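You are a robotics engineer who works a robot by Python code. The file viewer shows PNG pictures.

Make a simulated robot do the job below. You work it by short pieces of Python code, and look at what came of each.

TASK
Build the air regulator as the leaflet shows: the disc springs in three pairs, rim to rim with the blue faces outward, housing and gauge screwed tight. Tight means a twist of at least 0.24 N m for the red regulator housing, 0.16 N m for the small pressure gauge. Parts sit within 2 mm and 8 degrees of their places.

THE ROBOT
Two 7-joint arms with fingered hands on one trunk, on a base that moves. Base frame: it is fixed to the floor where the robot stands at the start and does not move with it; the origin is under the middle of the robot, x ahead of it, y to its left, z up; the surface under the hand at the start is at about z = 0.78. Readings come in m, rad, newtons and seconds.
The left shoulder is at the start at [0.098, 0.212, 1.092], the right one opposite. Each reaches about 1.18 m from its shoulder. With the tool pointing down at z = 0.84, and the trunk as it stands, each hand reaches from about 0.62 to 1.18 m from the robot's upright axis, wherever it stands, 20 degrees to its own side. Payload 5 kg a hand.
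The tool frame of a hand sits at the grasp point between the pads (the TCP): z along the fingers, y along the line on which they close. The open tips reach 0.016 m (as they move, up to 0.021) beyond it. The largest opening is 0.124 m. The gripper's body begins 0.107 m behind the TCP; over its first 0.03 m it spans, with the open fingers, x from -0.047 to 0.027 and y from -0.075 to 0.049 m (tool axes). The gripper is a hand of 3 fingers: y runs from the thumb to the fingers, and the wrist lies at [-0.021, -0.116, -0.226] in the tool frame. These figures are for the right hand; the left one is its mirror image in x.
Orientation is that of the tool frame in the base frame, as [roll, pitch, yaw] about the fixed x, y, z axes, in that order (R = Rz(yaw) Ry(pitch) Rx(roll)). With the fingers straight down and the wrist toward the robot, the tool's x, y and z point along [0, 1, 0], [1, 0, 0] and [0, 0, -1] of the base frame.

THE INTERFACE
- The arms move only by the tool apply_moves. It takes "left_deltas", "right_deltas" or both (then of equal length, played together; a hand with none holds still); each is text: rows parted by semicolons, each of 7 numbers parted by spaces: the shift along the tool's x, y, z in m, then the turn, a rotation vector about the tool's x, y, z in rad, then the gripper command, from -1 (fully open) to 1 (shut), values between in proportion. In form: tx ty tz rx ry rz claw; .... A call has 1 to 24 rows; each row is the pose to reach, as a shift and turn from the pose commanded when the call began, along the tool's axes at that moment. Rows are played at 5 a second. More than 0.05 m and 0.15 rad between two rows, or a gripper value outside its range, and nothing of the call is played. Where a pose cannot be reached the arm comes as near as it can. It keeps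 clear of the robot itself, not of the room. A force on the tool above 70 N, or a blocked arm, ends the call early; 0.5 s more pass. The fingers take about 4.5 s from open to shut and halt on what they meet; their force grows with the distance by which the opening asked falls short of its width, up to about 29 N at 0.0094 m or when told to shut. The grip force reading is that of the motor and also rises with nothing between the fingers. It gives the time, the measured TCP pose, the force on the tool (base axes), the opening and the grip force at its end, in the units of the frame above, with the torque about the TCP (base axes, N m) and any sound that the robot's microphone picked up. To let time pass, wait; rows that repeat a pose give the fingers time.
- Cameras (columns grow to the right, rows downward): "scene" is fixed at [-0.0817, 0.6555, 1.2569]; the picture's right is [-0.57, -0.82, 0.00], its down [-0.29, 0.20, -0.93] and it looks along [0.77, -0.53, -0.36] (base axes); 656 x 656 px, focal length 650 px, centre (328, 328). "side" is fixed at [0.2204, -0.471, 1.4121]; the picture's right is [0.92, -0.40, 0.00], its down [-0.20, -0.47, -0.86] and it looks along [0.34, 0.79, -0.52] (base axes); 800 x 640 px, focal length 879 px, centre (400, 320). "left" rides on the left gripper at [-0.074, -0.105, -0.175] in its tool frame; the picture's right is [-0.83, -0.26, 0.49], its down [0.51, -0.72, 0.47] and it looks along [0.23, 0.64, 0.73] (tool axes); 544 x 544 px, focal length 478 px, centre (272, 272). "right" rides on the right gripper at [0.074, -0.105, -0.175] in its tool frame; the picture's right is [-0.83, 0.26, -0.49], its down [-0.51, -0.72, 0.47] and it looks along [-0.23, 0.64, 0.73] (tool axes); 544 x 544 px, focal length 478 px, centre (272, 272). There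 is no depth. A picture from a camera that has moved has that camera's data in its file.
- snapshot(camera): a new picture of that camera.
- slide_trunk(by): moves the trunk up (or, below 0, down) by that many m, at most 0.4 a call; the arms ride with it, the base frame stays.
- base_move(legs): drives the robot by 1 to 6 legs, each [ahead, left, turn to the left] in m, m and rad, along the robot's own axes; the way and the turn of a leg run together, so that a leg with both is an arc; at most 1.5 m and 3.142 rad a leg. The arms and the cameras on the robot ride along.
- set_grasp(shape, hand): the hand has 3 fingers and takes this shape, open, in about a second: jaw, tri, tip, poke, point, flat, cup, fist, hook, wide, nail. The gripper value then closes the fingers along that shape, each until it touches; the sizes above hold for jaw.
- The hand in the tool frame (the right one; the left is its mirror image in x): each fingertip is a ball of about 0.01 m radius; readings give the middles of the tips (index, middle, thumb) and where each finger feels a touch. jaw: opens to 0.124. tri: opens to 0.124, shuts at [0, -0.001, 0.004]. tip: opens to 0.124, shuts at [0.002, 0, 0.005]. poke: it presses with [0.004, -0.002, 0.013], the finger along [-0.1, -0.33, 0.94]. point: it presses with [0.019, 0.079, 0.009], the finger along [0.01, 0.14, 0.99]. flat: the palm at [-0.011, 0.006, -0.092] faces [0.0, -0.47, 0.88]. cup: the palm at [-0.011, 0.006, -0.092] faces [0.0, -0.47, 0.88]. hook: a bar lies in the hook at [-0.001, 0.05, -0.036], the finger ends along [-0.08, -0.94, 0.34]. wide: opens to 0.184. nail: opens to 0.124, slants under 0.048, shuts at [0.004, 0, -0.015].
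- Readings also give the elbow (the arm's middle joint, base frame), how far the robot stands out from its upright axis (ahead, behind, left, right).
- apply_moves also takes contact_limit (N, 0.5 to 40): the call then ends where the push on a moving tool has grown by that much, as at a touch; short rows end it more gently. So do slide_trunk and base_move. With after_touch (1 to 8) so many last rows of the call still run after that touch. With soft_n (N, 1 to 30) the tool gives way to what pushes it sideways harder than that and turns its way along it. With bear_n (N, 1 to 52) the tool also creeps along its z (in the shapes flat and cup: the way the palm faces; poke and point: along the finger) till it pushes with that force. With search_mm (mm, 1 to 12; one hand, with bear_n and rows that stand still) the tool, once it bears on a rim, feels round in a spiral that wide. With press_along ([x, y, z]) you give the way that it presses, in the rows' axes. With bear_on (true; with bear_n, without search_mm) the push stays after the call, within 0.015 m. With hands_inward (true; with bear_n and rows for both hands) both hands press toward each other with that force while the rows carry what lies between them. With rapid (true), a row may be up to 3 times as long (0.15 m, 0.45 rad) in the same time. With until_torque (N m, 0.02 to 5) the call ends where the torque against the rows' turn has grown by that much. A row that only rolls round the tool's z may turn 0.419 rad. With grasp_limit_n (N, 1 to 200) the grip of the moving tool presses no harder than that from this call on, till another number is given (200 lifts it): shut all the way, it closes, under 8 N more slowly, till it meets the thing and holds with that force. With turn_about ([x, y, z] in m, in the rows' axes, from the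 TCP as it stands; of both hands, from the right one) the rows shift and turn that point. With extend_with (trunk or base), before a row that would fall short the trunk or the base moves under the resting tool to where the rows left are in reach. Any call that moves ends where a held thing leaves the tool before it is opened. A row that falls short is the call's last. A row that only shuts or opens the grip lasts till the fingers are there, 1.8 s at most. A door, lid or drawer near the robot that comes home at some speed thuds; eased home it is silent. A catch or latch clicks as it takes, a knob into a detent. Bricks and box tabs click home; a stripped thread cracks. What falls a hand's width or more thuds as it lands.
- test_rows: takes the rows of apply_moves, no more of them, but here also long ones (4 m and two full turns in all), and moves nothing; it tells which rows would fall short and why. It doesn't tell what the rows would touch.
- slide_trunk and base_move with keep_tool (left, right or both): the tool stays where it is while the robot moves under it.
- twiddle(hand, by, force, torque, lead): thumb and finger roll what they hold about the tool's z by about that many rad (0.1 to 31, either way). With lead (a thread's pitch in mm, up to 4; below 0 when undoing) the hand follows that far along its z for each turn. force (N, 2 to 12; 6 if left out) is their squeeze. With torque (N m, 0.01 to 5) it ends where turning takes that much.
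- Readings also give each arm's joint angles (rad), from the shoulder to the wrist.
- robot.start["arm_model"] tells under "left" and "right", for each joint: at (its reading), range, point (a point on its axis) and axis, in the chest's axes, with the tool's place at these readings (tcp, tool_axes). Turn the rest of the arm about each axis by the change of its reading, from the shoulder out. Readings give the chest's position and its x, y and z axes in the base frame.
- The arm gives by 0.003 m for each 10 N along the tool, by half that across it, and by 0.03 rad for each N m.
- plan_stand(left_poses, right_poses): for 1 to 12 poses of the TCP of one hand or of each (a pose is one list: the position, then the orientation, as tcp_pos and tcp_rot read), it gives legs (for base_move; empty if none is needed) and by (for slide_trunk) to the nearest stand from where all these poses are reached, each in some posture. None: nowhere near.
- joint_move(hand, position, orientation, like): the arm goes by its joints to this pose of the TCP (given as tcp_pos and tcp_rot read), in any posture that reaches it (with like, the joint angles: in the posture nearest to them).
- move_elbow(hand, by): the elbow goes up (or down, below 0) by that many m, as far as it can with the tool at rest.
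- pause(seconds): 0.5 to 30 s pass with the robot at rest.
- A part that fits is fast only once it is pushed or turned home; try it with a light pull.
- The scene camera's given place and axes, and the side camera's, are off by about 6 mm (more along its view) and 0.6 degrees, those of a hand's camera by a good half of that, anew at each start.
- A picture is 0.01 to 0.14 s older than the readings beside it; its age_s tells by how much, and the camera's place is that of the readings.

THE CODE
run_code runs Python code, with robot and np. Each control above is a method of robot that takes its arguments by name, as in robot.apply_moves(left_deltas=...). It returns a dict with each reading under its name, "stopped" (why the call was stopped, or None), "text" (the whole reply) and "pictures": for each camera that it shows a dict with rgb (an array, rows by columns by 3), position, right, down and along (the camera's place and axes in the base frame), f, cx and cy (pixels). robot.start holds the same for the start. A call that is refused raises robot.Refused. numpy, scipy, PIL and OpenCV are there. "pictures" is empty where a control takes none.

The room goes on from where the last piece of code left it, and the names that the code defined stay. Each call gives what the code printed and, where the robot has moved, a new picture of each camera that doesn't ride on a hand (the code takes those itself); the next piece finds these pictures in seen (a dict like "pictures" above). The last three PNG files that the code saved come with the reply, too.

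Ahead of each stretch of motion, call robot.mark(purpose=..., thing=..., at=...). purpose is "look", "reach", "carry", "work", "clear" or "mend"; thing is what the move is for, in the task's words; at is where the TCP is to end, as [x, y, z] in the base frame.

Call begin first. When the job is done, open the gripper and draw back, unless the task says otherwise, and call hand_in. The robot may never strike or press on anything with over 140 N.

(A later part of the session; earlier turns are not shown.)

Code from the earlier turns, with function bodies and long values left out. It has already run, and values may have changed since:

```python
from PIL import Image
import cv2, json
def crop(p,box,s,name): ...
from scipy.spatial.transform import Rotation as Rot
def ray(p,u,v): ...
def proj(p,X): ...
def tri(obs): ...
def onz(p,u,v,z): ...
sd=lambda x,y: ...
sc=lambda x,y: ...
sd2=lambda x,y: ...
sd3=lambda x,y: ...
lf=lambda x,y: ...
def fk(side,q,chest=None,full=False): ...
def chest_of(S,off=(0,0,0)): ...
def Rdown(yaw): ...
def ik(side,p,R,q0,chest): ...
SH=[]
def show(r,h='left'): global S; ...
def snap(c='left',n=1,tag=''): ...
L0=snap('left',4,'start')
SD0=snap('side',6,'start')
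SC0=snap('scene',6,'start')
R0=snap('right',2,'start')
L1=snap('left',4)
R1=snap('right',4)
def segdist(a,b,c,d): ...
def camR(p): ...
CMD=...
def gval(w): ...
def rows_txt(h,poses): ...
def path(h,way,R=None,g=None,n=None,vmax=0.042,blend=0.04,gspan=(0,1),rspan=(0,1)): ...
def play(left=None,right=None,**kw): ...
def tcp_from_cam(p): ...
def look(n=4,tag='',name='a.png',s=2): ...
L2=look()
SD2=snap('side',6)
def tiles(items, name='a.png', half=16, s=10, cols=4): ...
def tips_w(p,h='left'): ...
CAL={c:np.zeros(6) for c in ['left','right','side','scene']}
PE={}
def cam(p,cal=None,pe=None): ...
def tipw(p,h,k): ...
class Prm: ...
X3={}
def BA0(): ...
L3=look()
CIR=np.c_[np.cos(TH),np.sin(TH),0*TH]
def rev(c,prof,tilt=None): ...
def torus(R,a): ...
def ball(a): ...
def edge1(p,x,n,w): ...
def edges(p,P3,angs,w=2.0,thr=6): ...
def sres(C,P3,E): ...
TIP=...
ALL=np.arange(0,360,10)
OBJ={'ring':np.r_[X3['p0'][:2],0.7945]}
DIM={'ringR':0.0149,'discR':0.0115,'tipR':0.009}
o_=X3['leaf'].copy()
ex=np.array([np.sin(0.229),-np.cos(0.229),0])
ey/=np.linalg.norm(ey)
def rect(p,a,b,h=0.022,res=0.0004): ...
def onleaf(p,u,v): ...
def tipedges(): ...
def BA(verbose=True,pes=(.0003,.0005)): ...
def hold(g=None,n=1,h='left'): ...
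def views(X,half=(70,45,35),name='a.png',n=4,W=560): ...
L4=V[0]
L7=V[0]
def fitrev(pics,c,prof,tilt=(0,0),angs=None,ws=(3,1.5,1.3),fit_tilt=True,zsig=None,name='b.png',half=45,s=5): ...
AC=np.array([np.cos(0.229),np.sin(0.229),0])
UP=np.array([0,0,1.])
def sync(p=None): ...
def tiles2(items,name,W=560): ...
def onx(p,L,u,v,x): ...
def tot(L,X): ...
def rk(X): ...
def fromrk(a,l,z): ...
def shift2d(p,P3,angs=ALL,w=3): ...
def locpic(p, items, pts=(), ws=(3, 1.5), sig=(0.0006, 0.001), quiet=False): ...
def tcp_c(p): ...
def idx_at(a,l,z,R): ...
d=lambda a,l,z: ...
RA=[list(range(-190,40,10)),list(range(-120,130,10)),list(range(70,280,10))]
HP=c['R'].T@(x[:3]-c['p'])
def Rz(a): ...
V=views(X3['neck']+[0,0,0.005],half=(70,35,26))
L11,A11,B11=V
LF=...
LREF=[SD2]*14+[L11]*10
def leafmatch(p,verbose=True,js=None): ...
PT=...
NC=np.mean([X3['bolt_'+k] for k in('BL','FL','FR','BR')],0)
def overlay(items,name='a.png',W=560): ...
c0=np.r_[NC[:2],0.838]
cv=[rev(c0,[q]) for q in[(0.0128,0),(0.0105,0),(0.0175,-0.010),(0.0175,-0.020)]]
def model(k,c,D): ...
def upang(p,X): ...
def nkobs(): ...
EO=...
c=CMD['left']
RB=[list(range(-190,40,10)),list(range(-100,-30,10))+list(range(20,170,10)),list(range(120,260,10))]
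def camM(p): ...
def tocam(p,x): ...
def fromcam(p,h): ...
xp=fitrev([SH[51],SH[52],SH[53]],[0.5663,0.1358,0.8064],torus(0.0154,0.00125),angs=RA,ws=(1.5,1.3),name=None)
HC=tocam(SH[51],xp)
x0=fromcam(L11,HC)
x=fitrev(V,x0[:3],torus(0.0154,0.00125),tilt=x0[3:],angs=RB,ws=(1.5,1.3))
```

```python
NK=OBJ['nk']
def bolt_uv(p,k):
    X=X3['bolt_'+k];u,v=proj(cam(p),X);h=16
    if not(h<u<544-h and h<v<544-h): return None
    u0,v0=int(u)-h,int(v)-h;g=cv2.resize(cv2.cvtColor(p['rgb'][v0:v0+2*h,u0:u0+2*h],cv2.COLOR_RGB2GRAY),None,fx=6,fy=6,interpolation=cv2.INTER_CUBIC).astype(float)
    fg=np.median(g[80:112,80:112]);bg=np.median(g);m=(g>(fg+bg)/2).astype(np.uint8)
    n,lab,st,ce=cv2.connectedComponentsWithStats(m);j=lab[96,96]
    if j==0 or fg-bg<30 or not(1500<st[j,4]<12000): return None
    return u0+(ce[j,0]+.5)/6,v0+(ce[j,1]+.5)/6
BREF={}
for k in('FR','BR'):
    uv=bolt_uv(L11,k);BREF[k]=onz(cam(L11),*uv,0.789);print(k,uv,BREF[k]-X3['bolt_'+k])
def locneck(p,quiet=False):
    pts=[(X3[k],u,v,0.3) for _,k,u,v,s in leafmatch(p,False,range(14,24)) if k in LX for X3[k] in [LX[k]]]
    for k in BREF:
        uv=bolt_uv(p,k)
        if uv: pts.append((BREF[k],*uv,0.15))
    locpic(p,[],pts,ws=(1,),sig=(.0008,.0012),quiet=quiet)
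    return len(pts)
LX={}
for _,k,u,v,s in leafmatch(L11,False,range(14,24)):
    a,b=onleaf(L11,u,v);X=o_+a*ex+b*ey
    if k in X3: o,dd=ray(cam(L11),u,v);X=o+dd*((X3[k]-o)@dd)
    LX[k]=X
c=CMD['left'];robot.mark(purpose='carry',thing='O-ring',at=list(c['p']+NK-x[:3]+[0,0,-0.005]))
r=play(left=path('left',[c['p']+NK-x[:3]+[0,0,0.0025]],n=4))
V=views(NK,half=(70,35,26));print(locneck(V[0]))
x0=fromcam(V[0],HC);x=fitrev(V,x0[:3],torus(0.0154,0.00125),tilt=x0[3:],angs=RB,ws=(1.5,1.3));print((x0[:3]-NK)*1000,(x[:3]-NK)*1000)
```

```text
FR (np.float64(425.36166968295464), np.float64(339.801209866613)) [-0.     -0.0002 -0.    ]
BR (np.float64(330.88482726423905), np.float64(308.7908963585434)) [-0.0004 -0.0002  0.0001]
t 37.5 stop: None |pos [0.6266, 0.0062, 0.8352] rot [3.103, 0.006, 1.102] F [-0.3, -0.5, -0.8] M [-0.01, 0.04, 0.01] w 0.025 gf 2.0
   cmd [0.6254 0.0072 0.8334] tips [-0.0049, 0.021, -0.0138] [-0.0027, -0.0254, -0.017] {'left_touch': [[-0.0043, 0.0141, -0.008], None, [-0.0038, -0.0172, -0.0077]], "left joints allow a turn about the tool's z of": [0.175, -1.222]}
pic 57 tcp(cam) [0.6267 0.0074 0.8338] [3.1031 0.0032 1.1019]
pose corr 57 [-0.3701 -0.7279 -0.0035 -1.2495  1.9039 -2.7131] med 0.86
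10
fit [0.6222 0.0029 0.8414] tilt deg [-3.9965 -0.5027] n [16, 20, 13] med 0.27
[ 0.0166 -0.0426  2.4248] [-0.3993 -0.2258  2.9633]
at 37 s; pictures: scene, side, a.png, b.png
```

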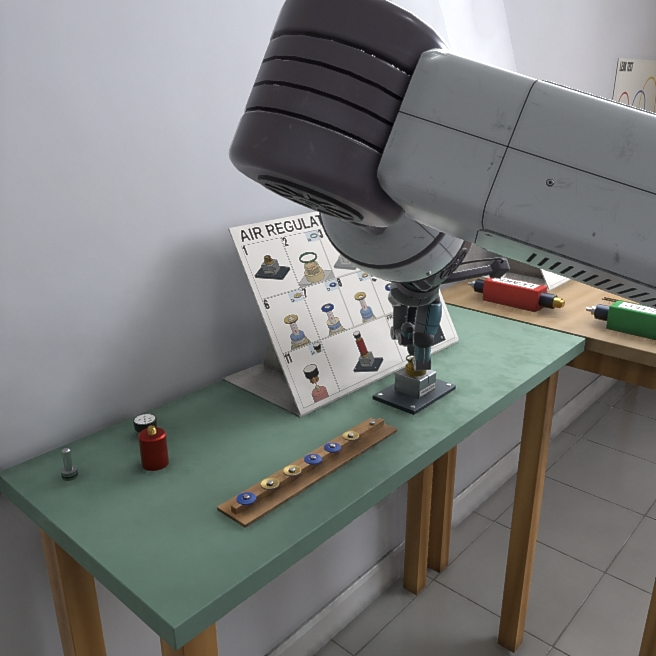

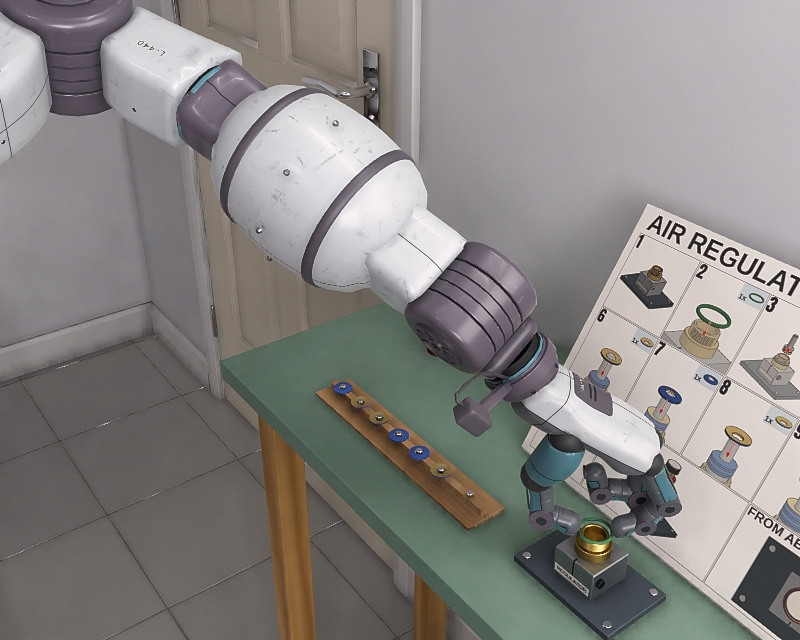

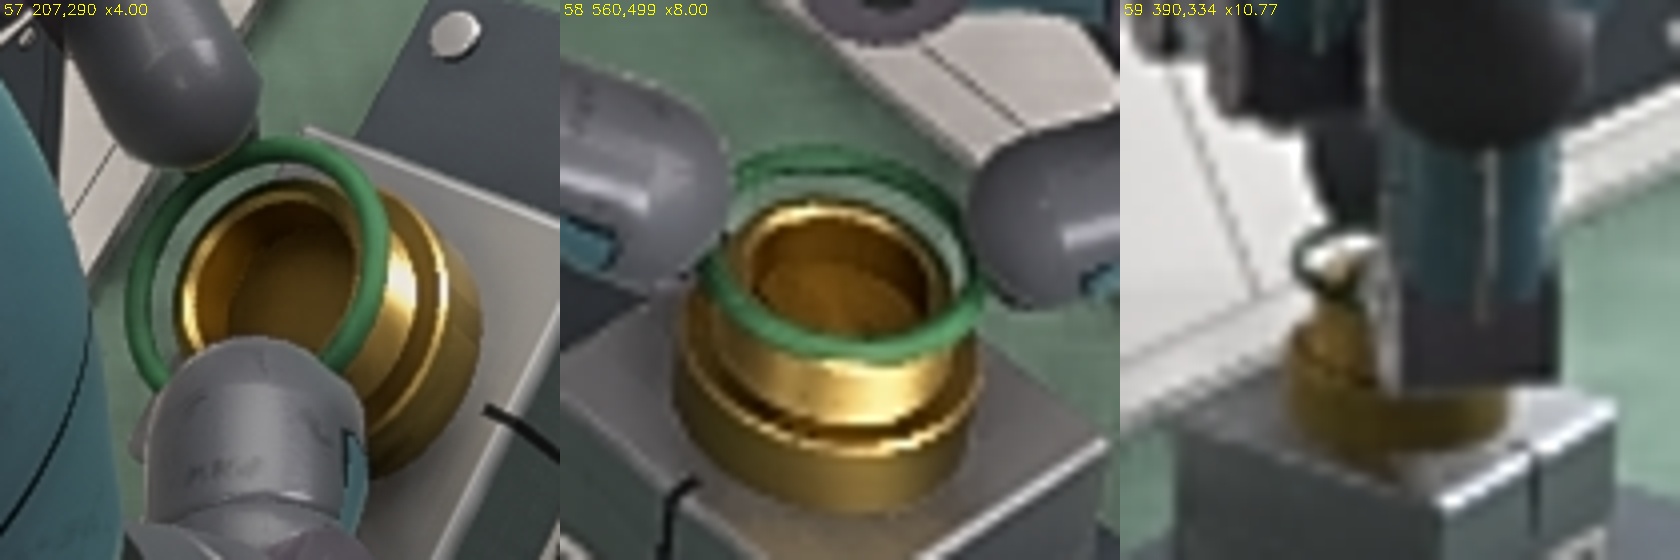

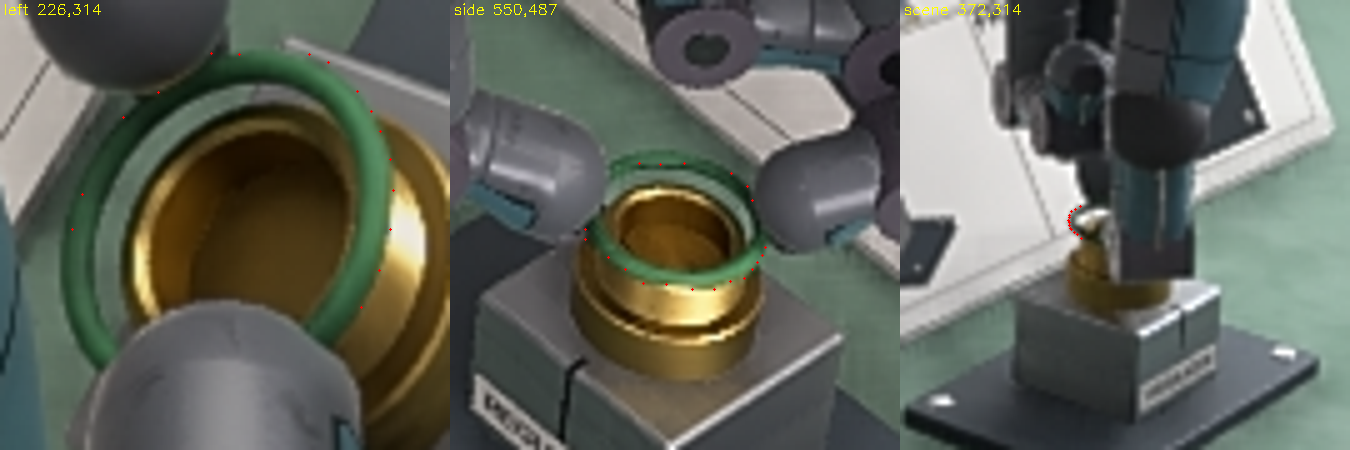

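```python
c=CMD['left']
r=play(left=path('left',[c['p']+[0,-0.0001,-0.0078]],n=4))
V=views(NK,half=(70,35,26),name='b.png',n=2)
if r['stopped'] is None:
    robot.mark(purpose='clear',thing='O-ring',at=list(CMD['left']['p']))
    r=play(left=hold(gval(0.038),1))
else: sync(V[0])
V=views(NK,half=(70,35,26))
```

```text
t 38.5 stop: None |pos [0.6258, 0.0051, 0.8266] rot [3.103, 0.006, 1.102] F [-0.8, 0.1, 0.3] M [0.0, -0.02, -0.01] w 0.025 gf 1.7
   cmd [0.6254 0.0071 0.8256] tips [-0.0049, 0.021, -0.0138] [-0.0027, -0.0254, -0.017] {'left_touch': [[-0.0045, 0.0154, -0.0071], None, [-0.0036, -0.0169, -0.0081]], "left joints allow a turn about the tool's z of": [0.175, -1.222]}
pic 60 tcp(cam) [0.6269 0.006  0.8257] [3.1038 0.0057 1.1014]
t 39.9 stop: None |pos [0.6257, 0.0051, 0.8265] rot [3.103, 0.006, 1.102] F [0.2, 0.8, 0.9] M [0.02, 0.01, 0.03] w 0.038 gf 0.1
   cmd [0.6254 0.0071 0.8256] tips [-0.0045, 0.0295, -0.0137] [-0.0033, -0.0308, -0.0171] {'left_mean force': [0.1, 0.01, -0.12], 'right_mean force': [-0.02, -0.11, -0.13], "left joints allow a turn about the tool's z of": [0.175, -1.222]}
pic 63 tcp(cam) [0.6268 0.006  0.8255] [3.1036 0.0058 1.1014]
at 40 s; pictures: scene, side, b.png, a.png
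```

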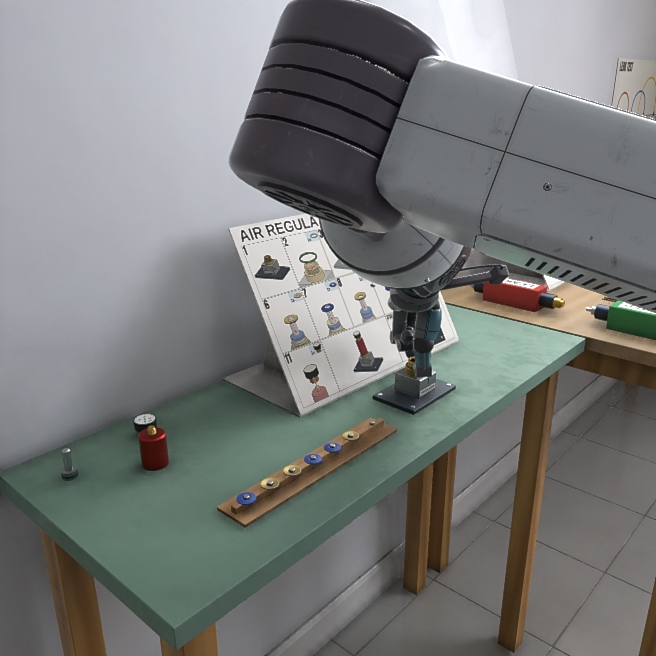

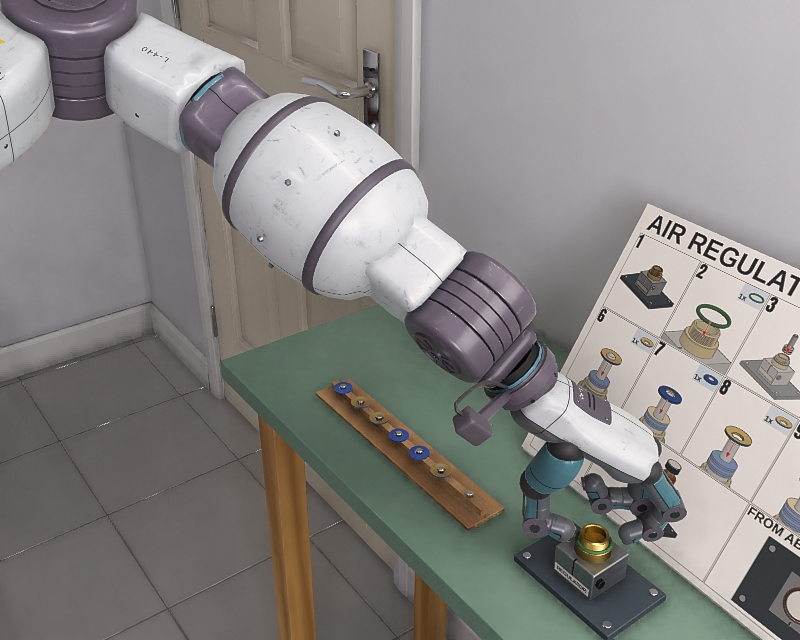

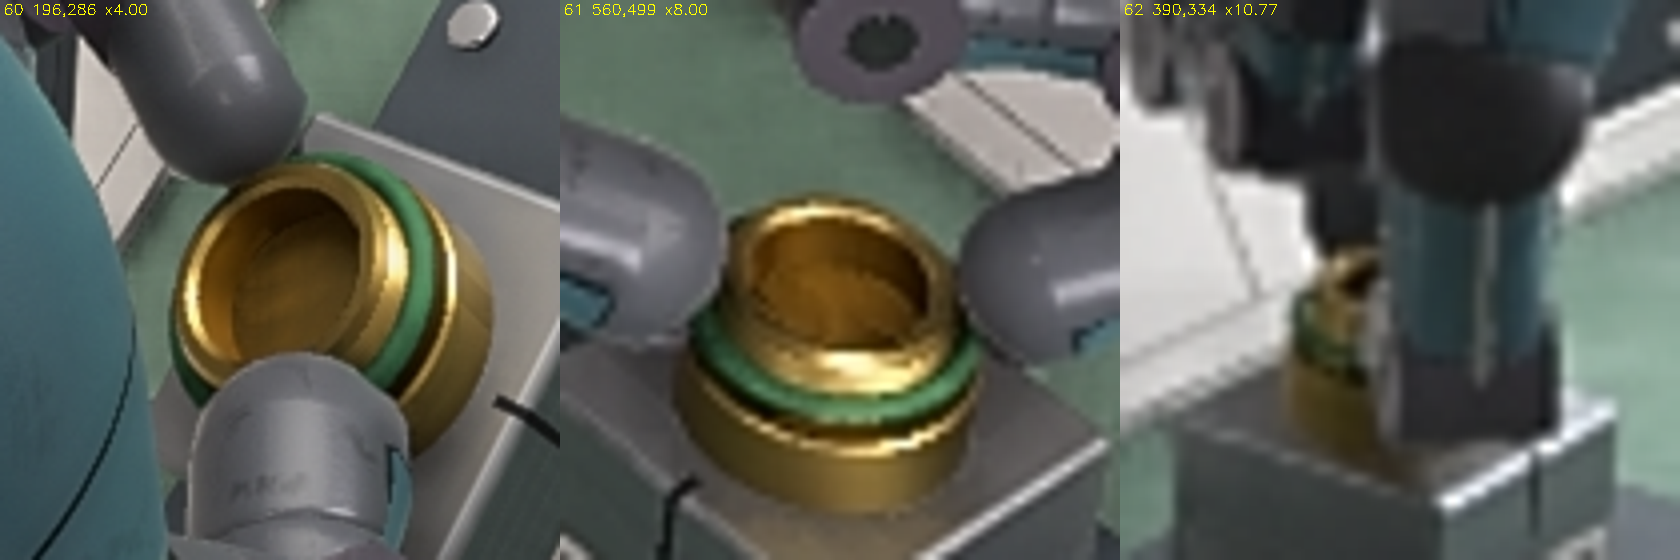

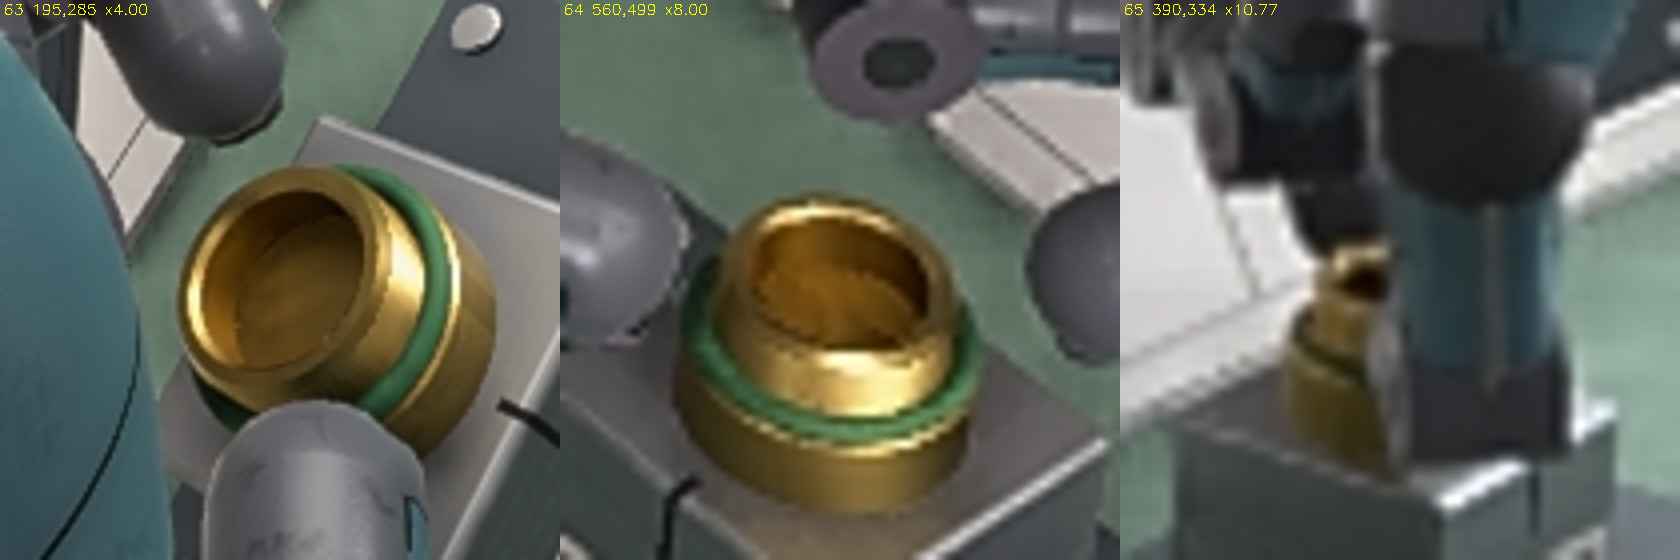

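```python
crop(V[2],(260,480,560,656),4,'b.png')
for uv in[(447,279)]: print('table corner',onz(cam(SD0),*uv,0.78)@AC)
print('stem AC',X3['stemtop']@AC,'gauge',X3['gauge']@AC)
for uv in [(340,625),(400,586),(470,541)]: print(onz(cam(SC0),*uv,0.0)@AC)
ST=np.r_[X3['stemtop'][:2],0.78]
cv=[rev(ST,[q]) for q in[(0.0037,0.0386),(0.0048,0.0365),(0.0048,0.011),(0.0098,0.011),(0.0098,0.0)]]
overlay([(p,ST+[0,0,.02],hf,cv) for p,hf in[(L0,20),(SD0,20),(SC0,22),(L1,18)]])
# knuckle extent from side picture
print(onx(V[1],V[0],686,512,-0.004),onx(V[1],V[0],668,470,-0.004))
```

```text
table corner 0.8785647639850138
stem AC 0.8004520764018649 gauge 0.8200080559591968
0.8898787155889615
0.8580480078978782
0.8129945541602915
[ -4.      75.6181 -40.7937] [ -4.      54.1624 -88.3929]
at 40 s; pictures: b.png, a.png
```

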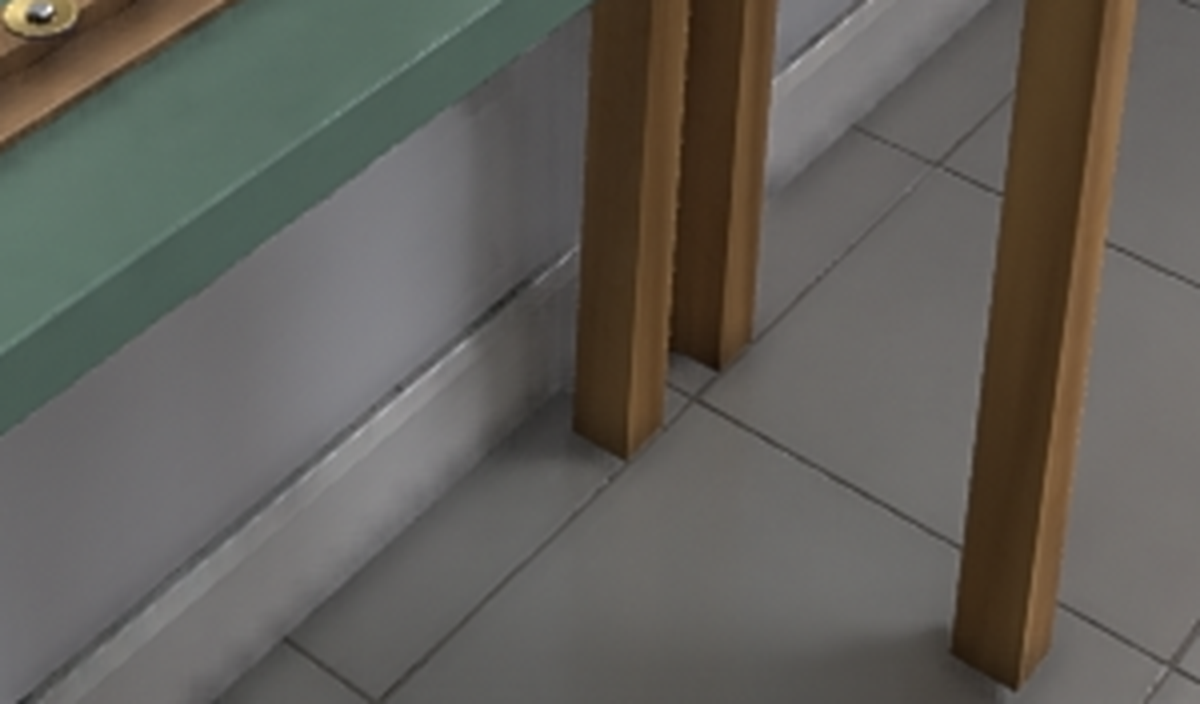

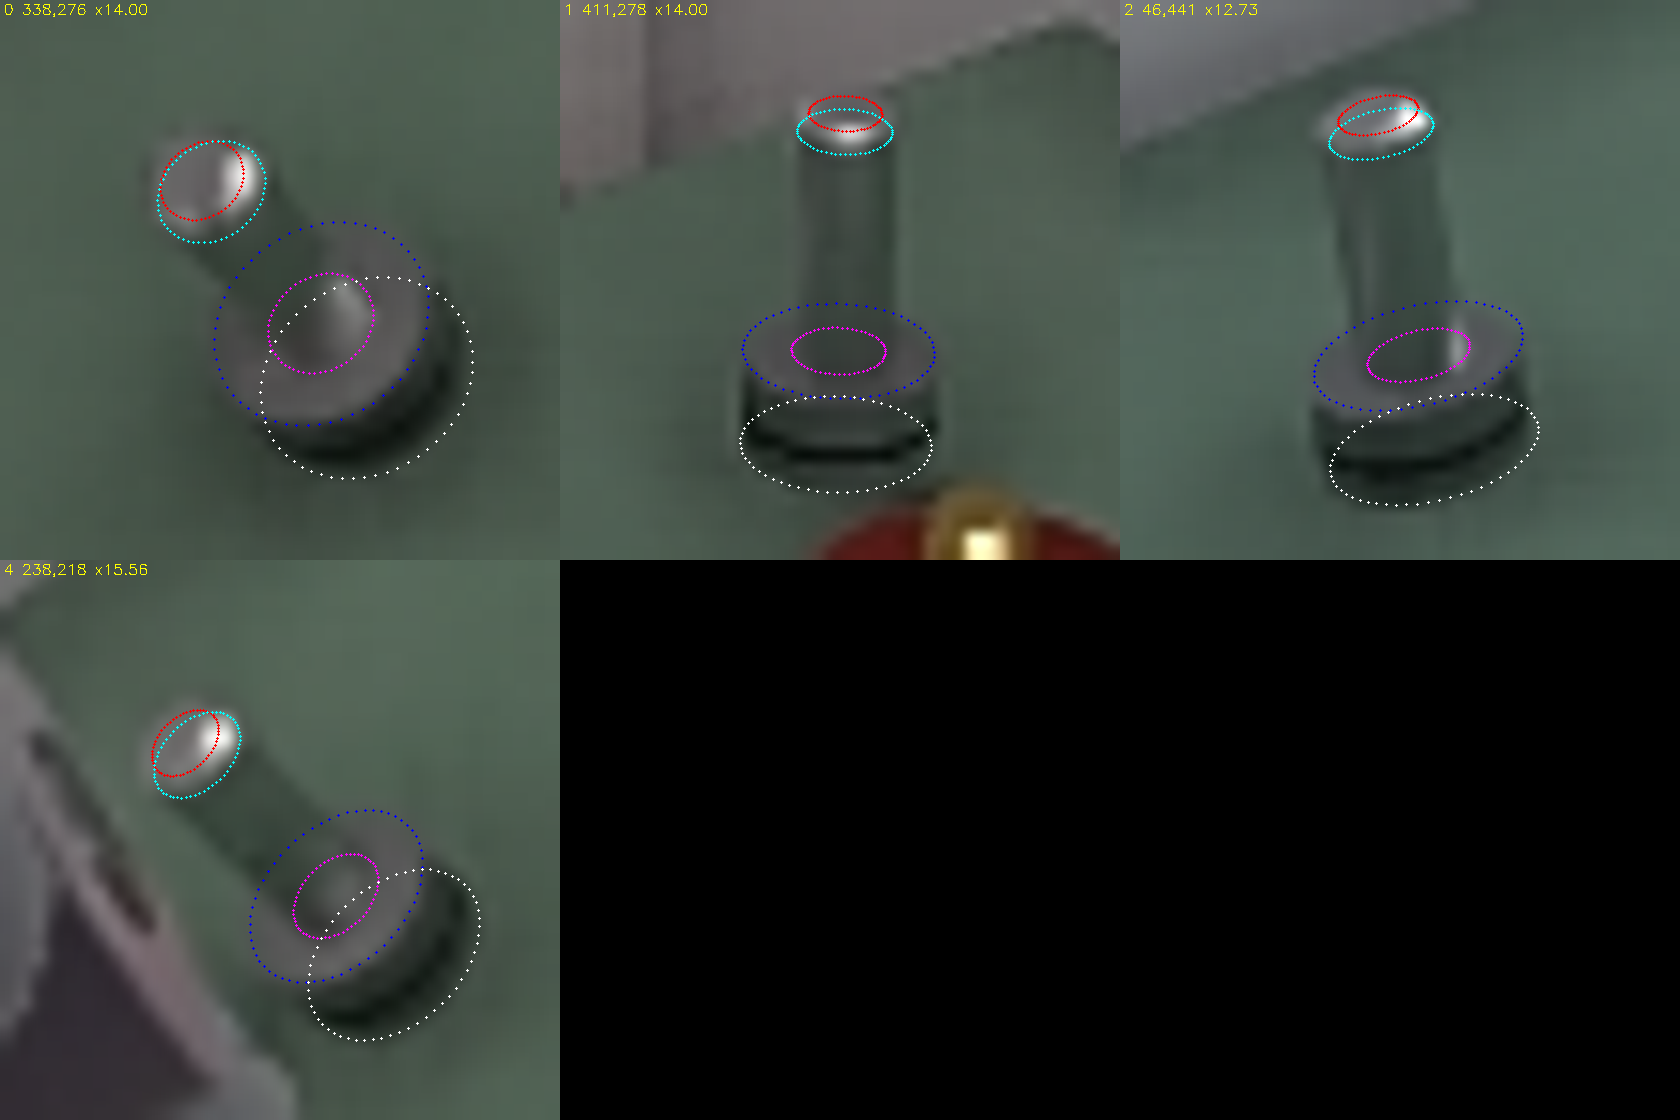

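```python
for uv in [(332,639),(401,576),(474.5,512)]: print('skirting',onz(cam(SC0),*uv,0.0)@AC)
def Rtool(yaw,tilt): return Rdown(yaw)@Rot.from_rotvec([-tilt,0,0]).as_matrix()
ST=np.array([0.7011,0.5200,0.78])
RS=Rtool(1.5,0.08);c=CMD['left']
mid=np.array([-0.004,-0.001,-0.016])
tgt=ST+[0,0,0.066]-RS@mid
ps=path('left',[np.r_[c['p'][:2],0.875],[0.59,0.19,0.89],[0.63,0.42,0.89],tgt+[-0.005,-0.005,0.035],tgt],RS,g=gval(0.022),n=23,blend=0.06,gspan=(0.3,0.8),rspan=(0.15,0.9))
print(robot.test_rows(left_deltas=rows_txt('left',ps))['text'])
robot.mark(purpose='reach',thing='valve stem',at=list(tgt-[0,0,0.036]))
r=play(left=ps)
V=views(ST+[0,0,0.04],half=(90,40,40))
```

```text
skirting 0.8759841334093759
skirting 0.8780974342581124
skirting 0.8729907507863937
every row is in reach
left fingertips at the last pose, as now bent (base frame): [[0.733, 0.516, 0.848], [0.698, 0.535, 0.888], [0.674, 0.521, 0.846]]
t 44.9 stop: None |pos [0.7058, 0.523, 0.8313] rot [3.06, -0.002, 1.501] F [0.5, 0.5, -0.4] M [-0.01, 0.01, -0.01] w 0.0237 gf 0.1
   cmd [0.7037 0.5238 0.8301] tips [-0.0052, 0.0224, -0.0137] [-0.0033, -0.0221, -0.0164] {"left joints allow a turn about the tool's z of": [1.047, -2.443]}
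pic 66 tcp(cam) [0.7051 0.5231 0.8283] [3.0611 0.0013 1.4996]
at 45 s; pictures: scene, side, a.png
```

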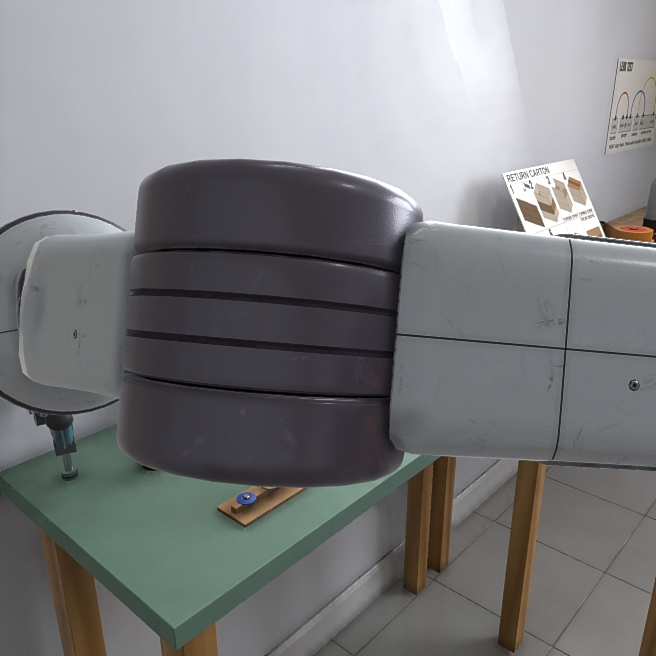

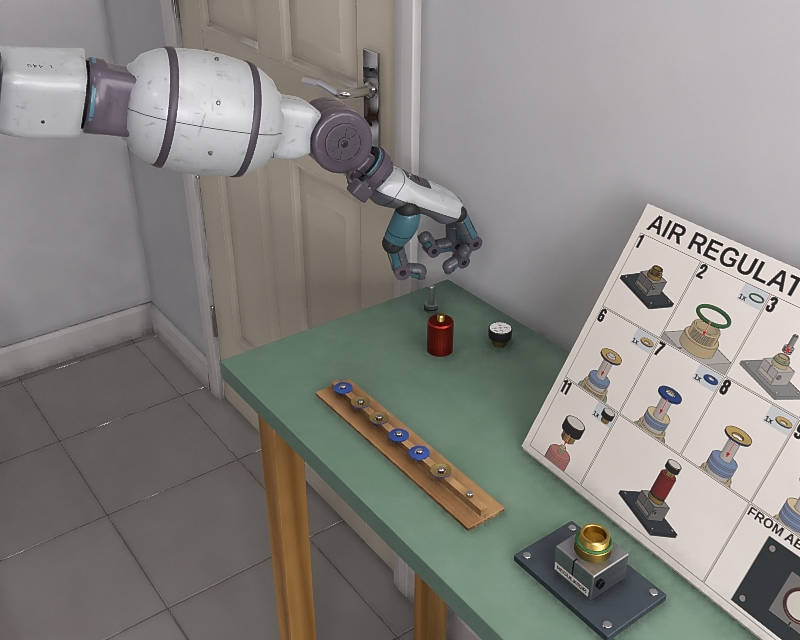

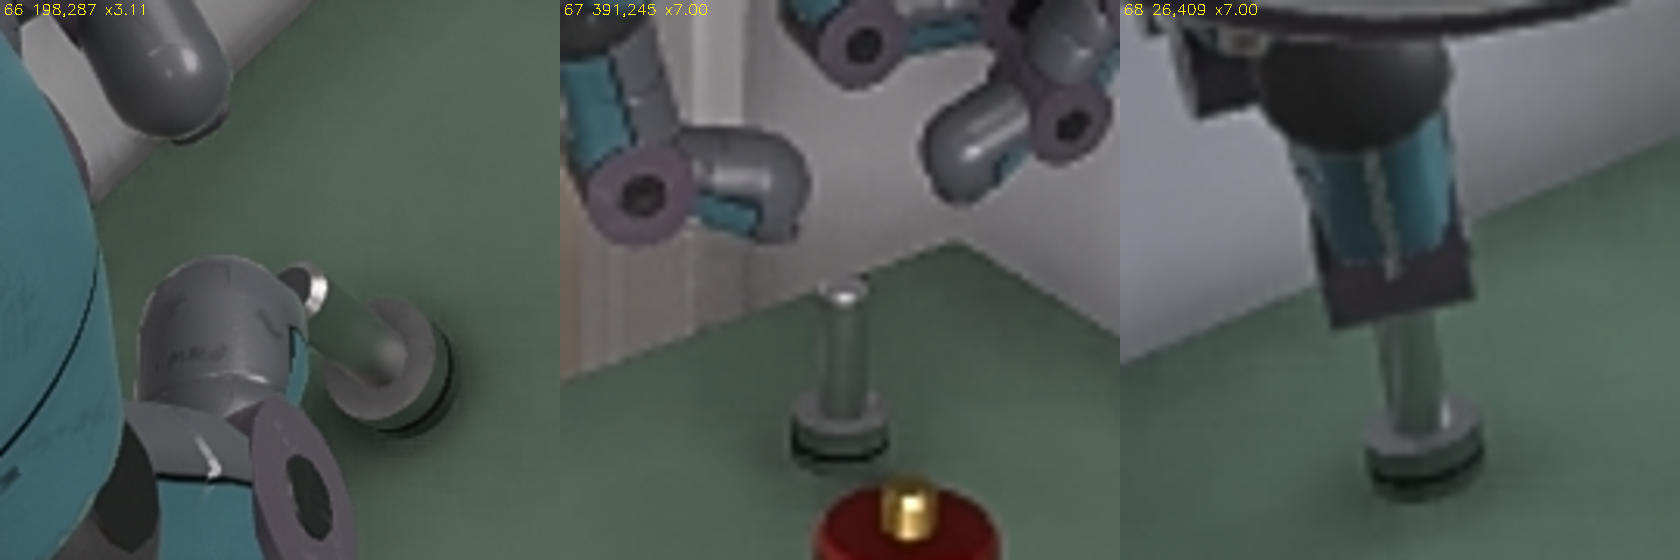

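```python
L12,A12,B12=V
SP=[(0.004,0.0388),(0.005,0.0378),(0.005,0.0105),(0.0099,0.0105),(0.0099,0.0005)]
cv=[rev(ST,[q]) for q in SP]
def balls(L):
    t,Rt=tcp_c(L);return [t+Rt@np.array(L['S']['left_fingertips'][k]) for k in(0,2)]
def outl(p,X,a):
    o,R=camM(p);w=(X-o)/np.linalg.norm(X-o);e1=np.cross(w,UP);e1/=np.linalg.norm(e1);e2=np.cross(w,e1)
    return X+a*(CIR[:,:1]*e1+CIR[:,1:2]*e2)
b=balls(L12)
overlay([(p,ST+[0,0,.04],hf,cv+[outl(p,b[0],.0092),outl(p,b[1],.0105)]) for p,hf in[(L12,85),(A12,32),(B12,32)]],W=640)
print((b[0]-ST)*1000,(b[1]-ST)*1000);crop(L12,(0,0,544,544),2,'b.png')
```

```text
[24.7797 -3.6199 63.776 ] [-19.5454   1.445   62.8878]
at 45 s; pictures: a.png, b.png
```

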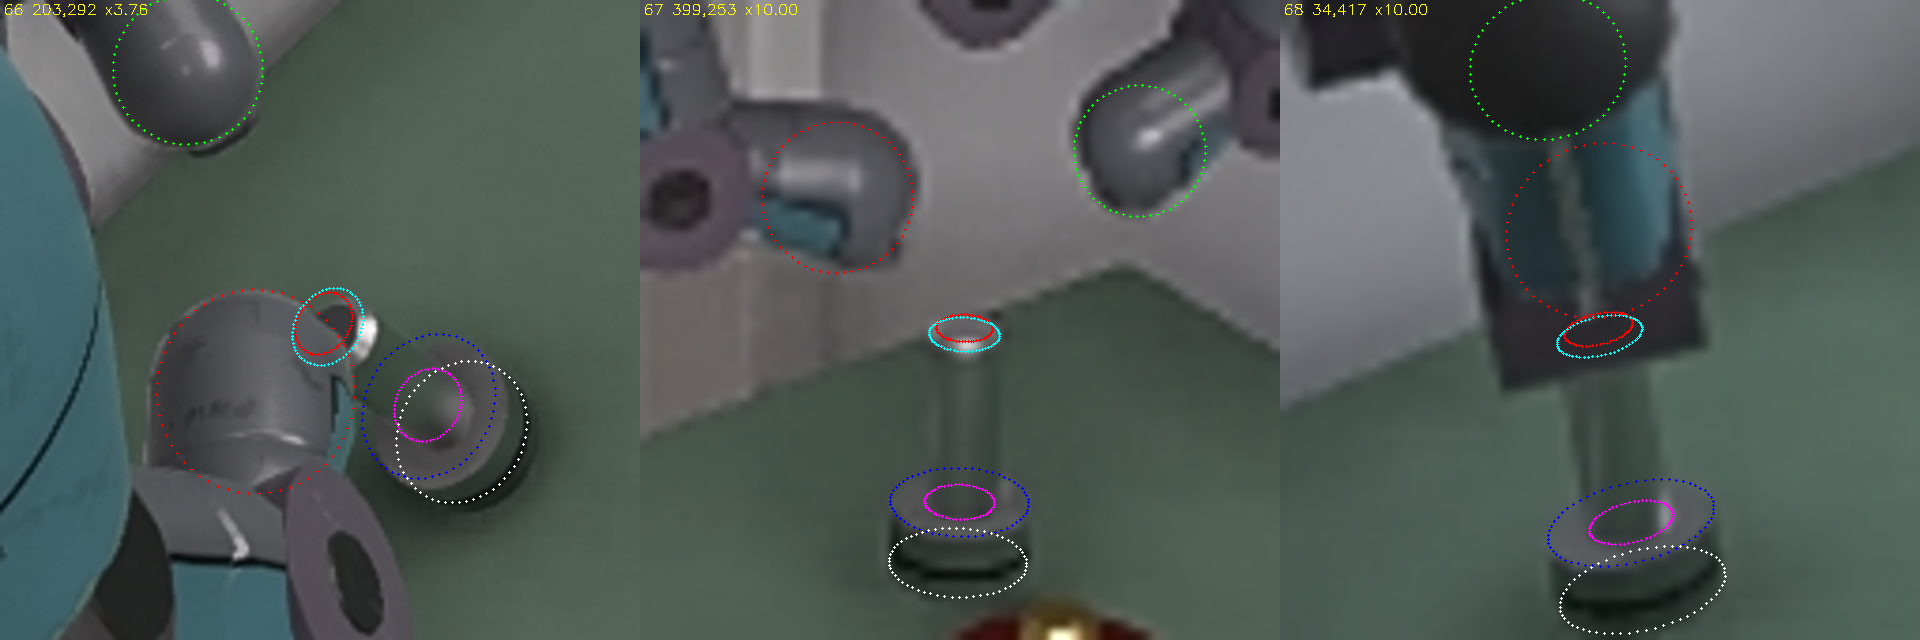

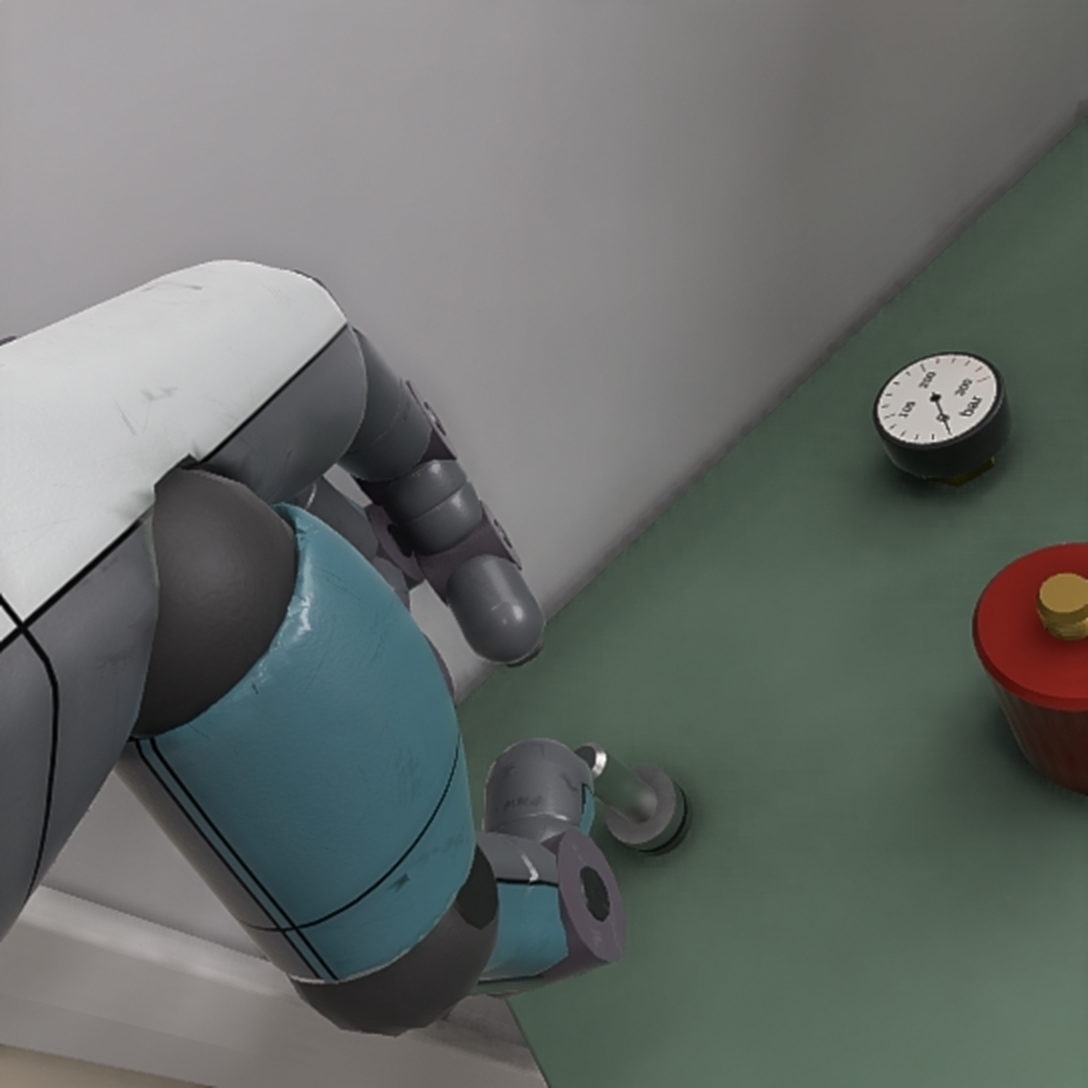

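```python
PT+=[(L12,'gauge',468,199,.5),(L12,'nipple',532,297,.6),(L12,'stemtop',203+335/3.76,292+331/3.76,.7)]
TIP+=[(A12,'left',0,399+(1139-640)/10,253+140/10,.7),(A12,'left',2,399+(841-640)/10,253+186/10,.7)]
TIP=TIP[:-2]
BA(False,pes=(.0008,.0012));NK=OBJ['nk']
print(PE[L12['id']]*1000,X3['stemtop'],X3['gauge'],X3['nipple'],NK)
ST=np.r_[X3['stemtop'][:2],0.78]
print(shift2d(L12,rev(ST,SP[3:]),range(-60,130,10)))
b=balls(L12);print((b[0]-ST)*1000,(b[1]-ST)*1000)
print(shift2d(A12,rev(b[0],ball(.0092)),range(130,230,10),2),shift2d(A12,rev(b[1],ball(.0108)),range(-80,20,10),2))
```

```text
[ 0.4309 -0.0391  0.6677 -0.0699 -0.3929  0.2981] [0.7007 0.5195 0.818 ] [0.7476 0.4019 0.8038] [0.6669 0.4197 0.8333] [0.6226 0.0031 0.8387]
(array([0.34, 0.47]), 15, np.float64(1.14))
[25.6971 -3.1147 64.4963] [-18.6291   1.937   63.5904]
(array([-0.6 , -0.45]), 10, np.float64(0.22)) (array([-0.19, -0.44]), 10, np.float64(0.08))
at 45 s; pictures: none, as the robot has not moved
```

```python
c=CMD['left'];RS2=Rtool(1.5,0.085)
r=play(left=path('left',[c['p']+[-0.0026,0.0007,-0.008],c['p']+[-0.0028,0.0007,-0.0335]],RS2,g=gval(0.015),n=5,blend=0.004))
V=views(ST+[0,0,0.028],half=(70,30,30));L13=V[0]
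b=balls(L13);print((b[0]-ST)*1000,(b[1]-ST)*1000)
print(shift2d(V[1],rev(b[0],ball(.0092)),range(130,230,10),2),shift2d(V[1],rev(b[1],ball(.0108)),range(-80,20,10),2))
cv=[rev(ST,[q]) for q in SP]
overlay([(p,ST+[0,0,.028],hf,cv+[outl(p,b[0],.0092),outl(p,b[1],.0108)]) for p,hf in[(L13,65),(V[1],25),(V[2],25)]],W=640,name='b.png')
```

```text
t 46.4 stop: None |pos [0.7033, 0.5243, 0.7981] rot [3.06, 0.0, 1.497] F [-1.1, -0.1, 0.0] M [-0.01, 0.01, -0.05] w 0.0159 gf 0.1
   cmd [0.7009 0.5245 0.7966] tips [-0.0055, 0.0178, -0.0134] [-0.0027, -0.0193, -0.017] {"left joints allow a turn about the tool's z of": [1.047, 0.0]}
pic 69 tcp(cam) [0.7023 0.5245 0.7965] [ 3.0596 -0.0022  1.4975]
[17.8488 -1.7671 31.2581] [-19.1164   3.7536  31.8128]
(array([-1.5 , -0.86]), 2, np.float64(0.0)) (array([0.4 , 0.62]), 10, np.float64(0.08))
at 46 s; pictures: scene, side, a.png, b.png
```

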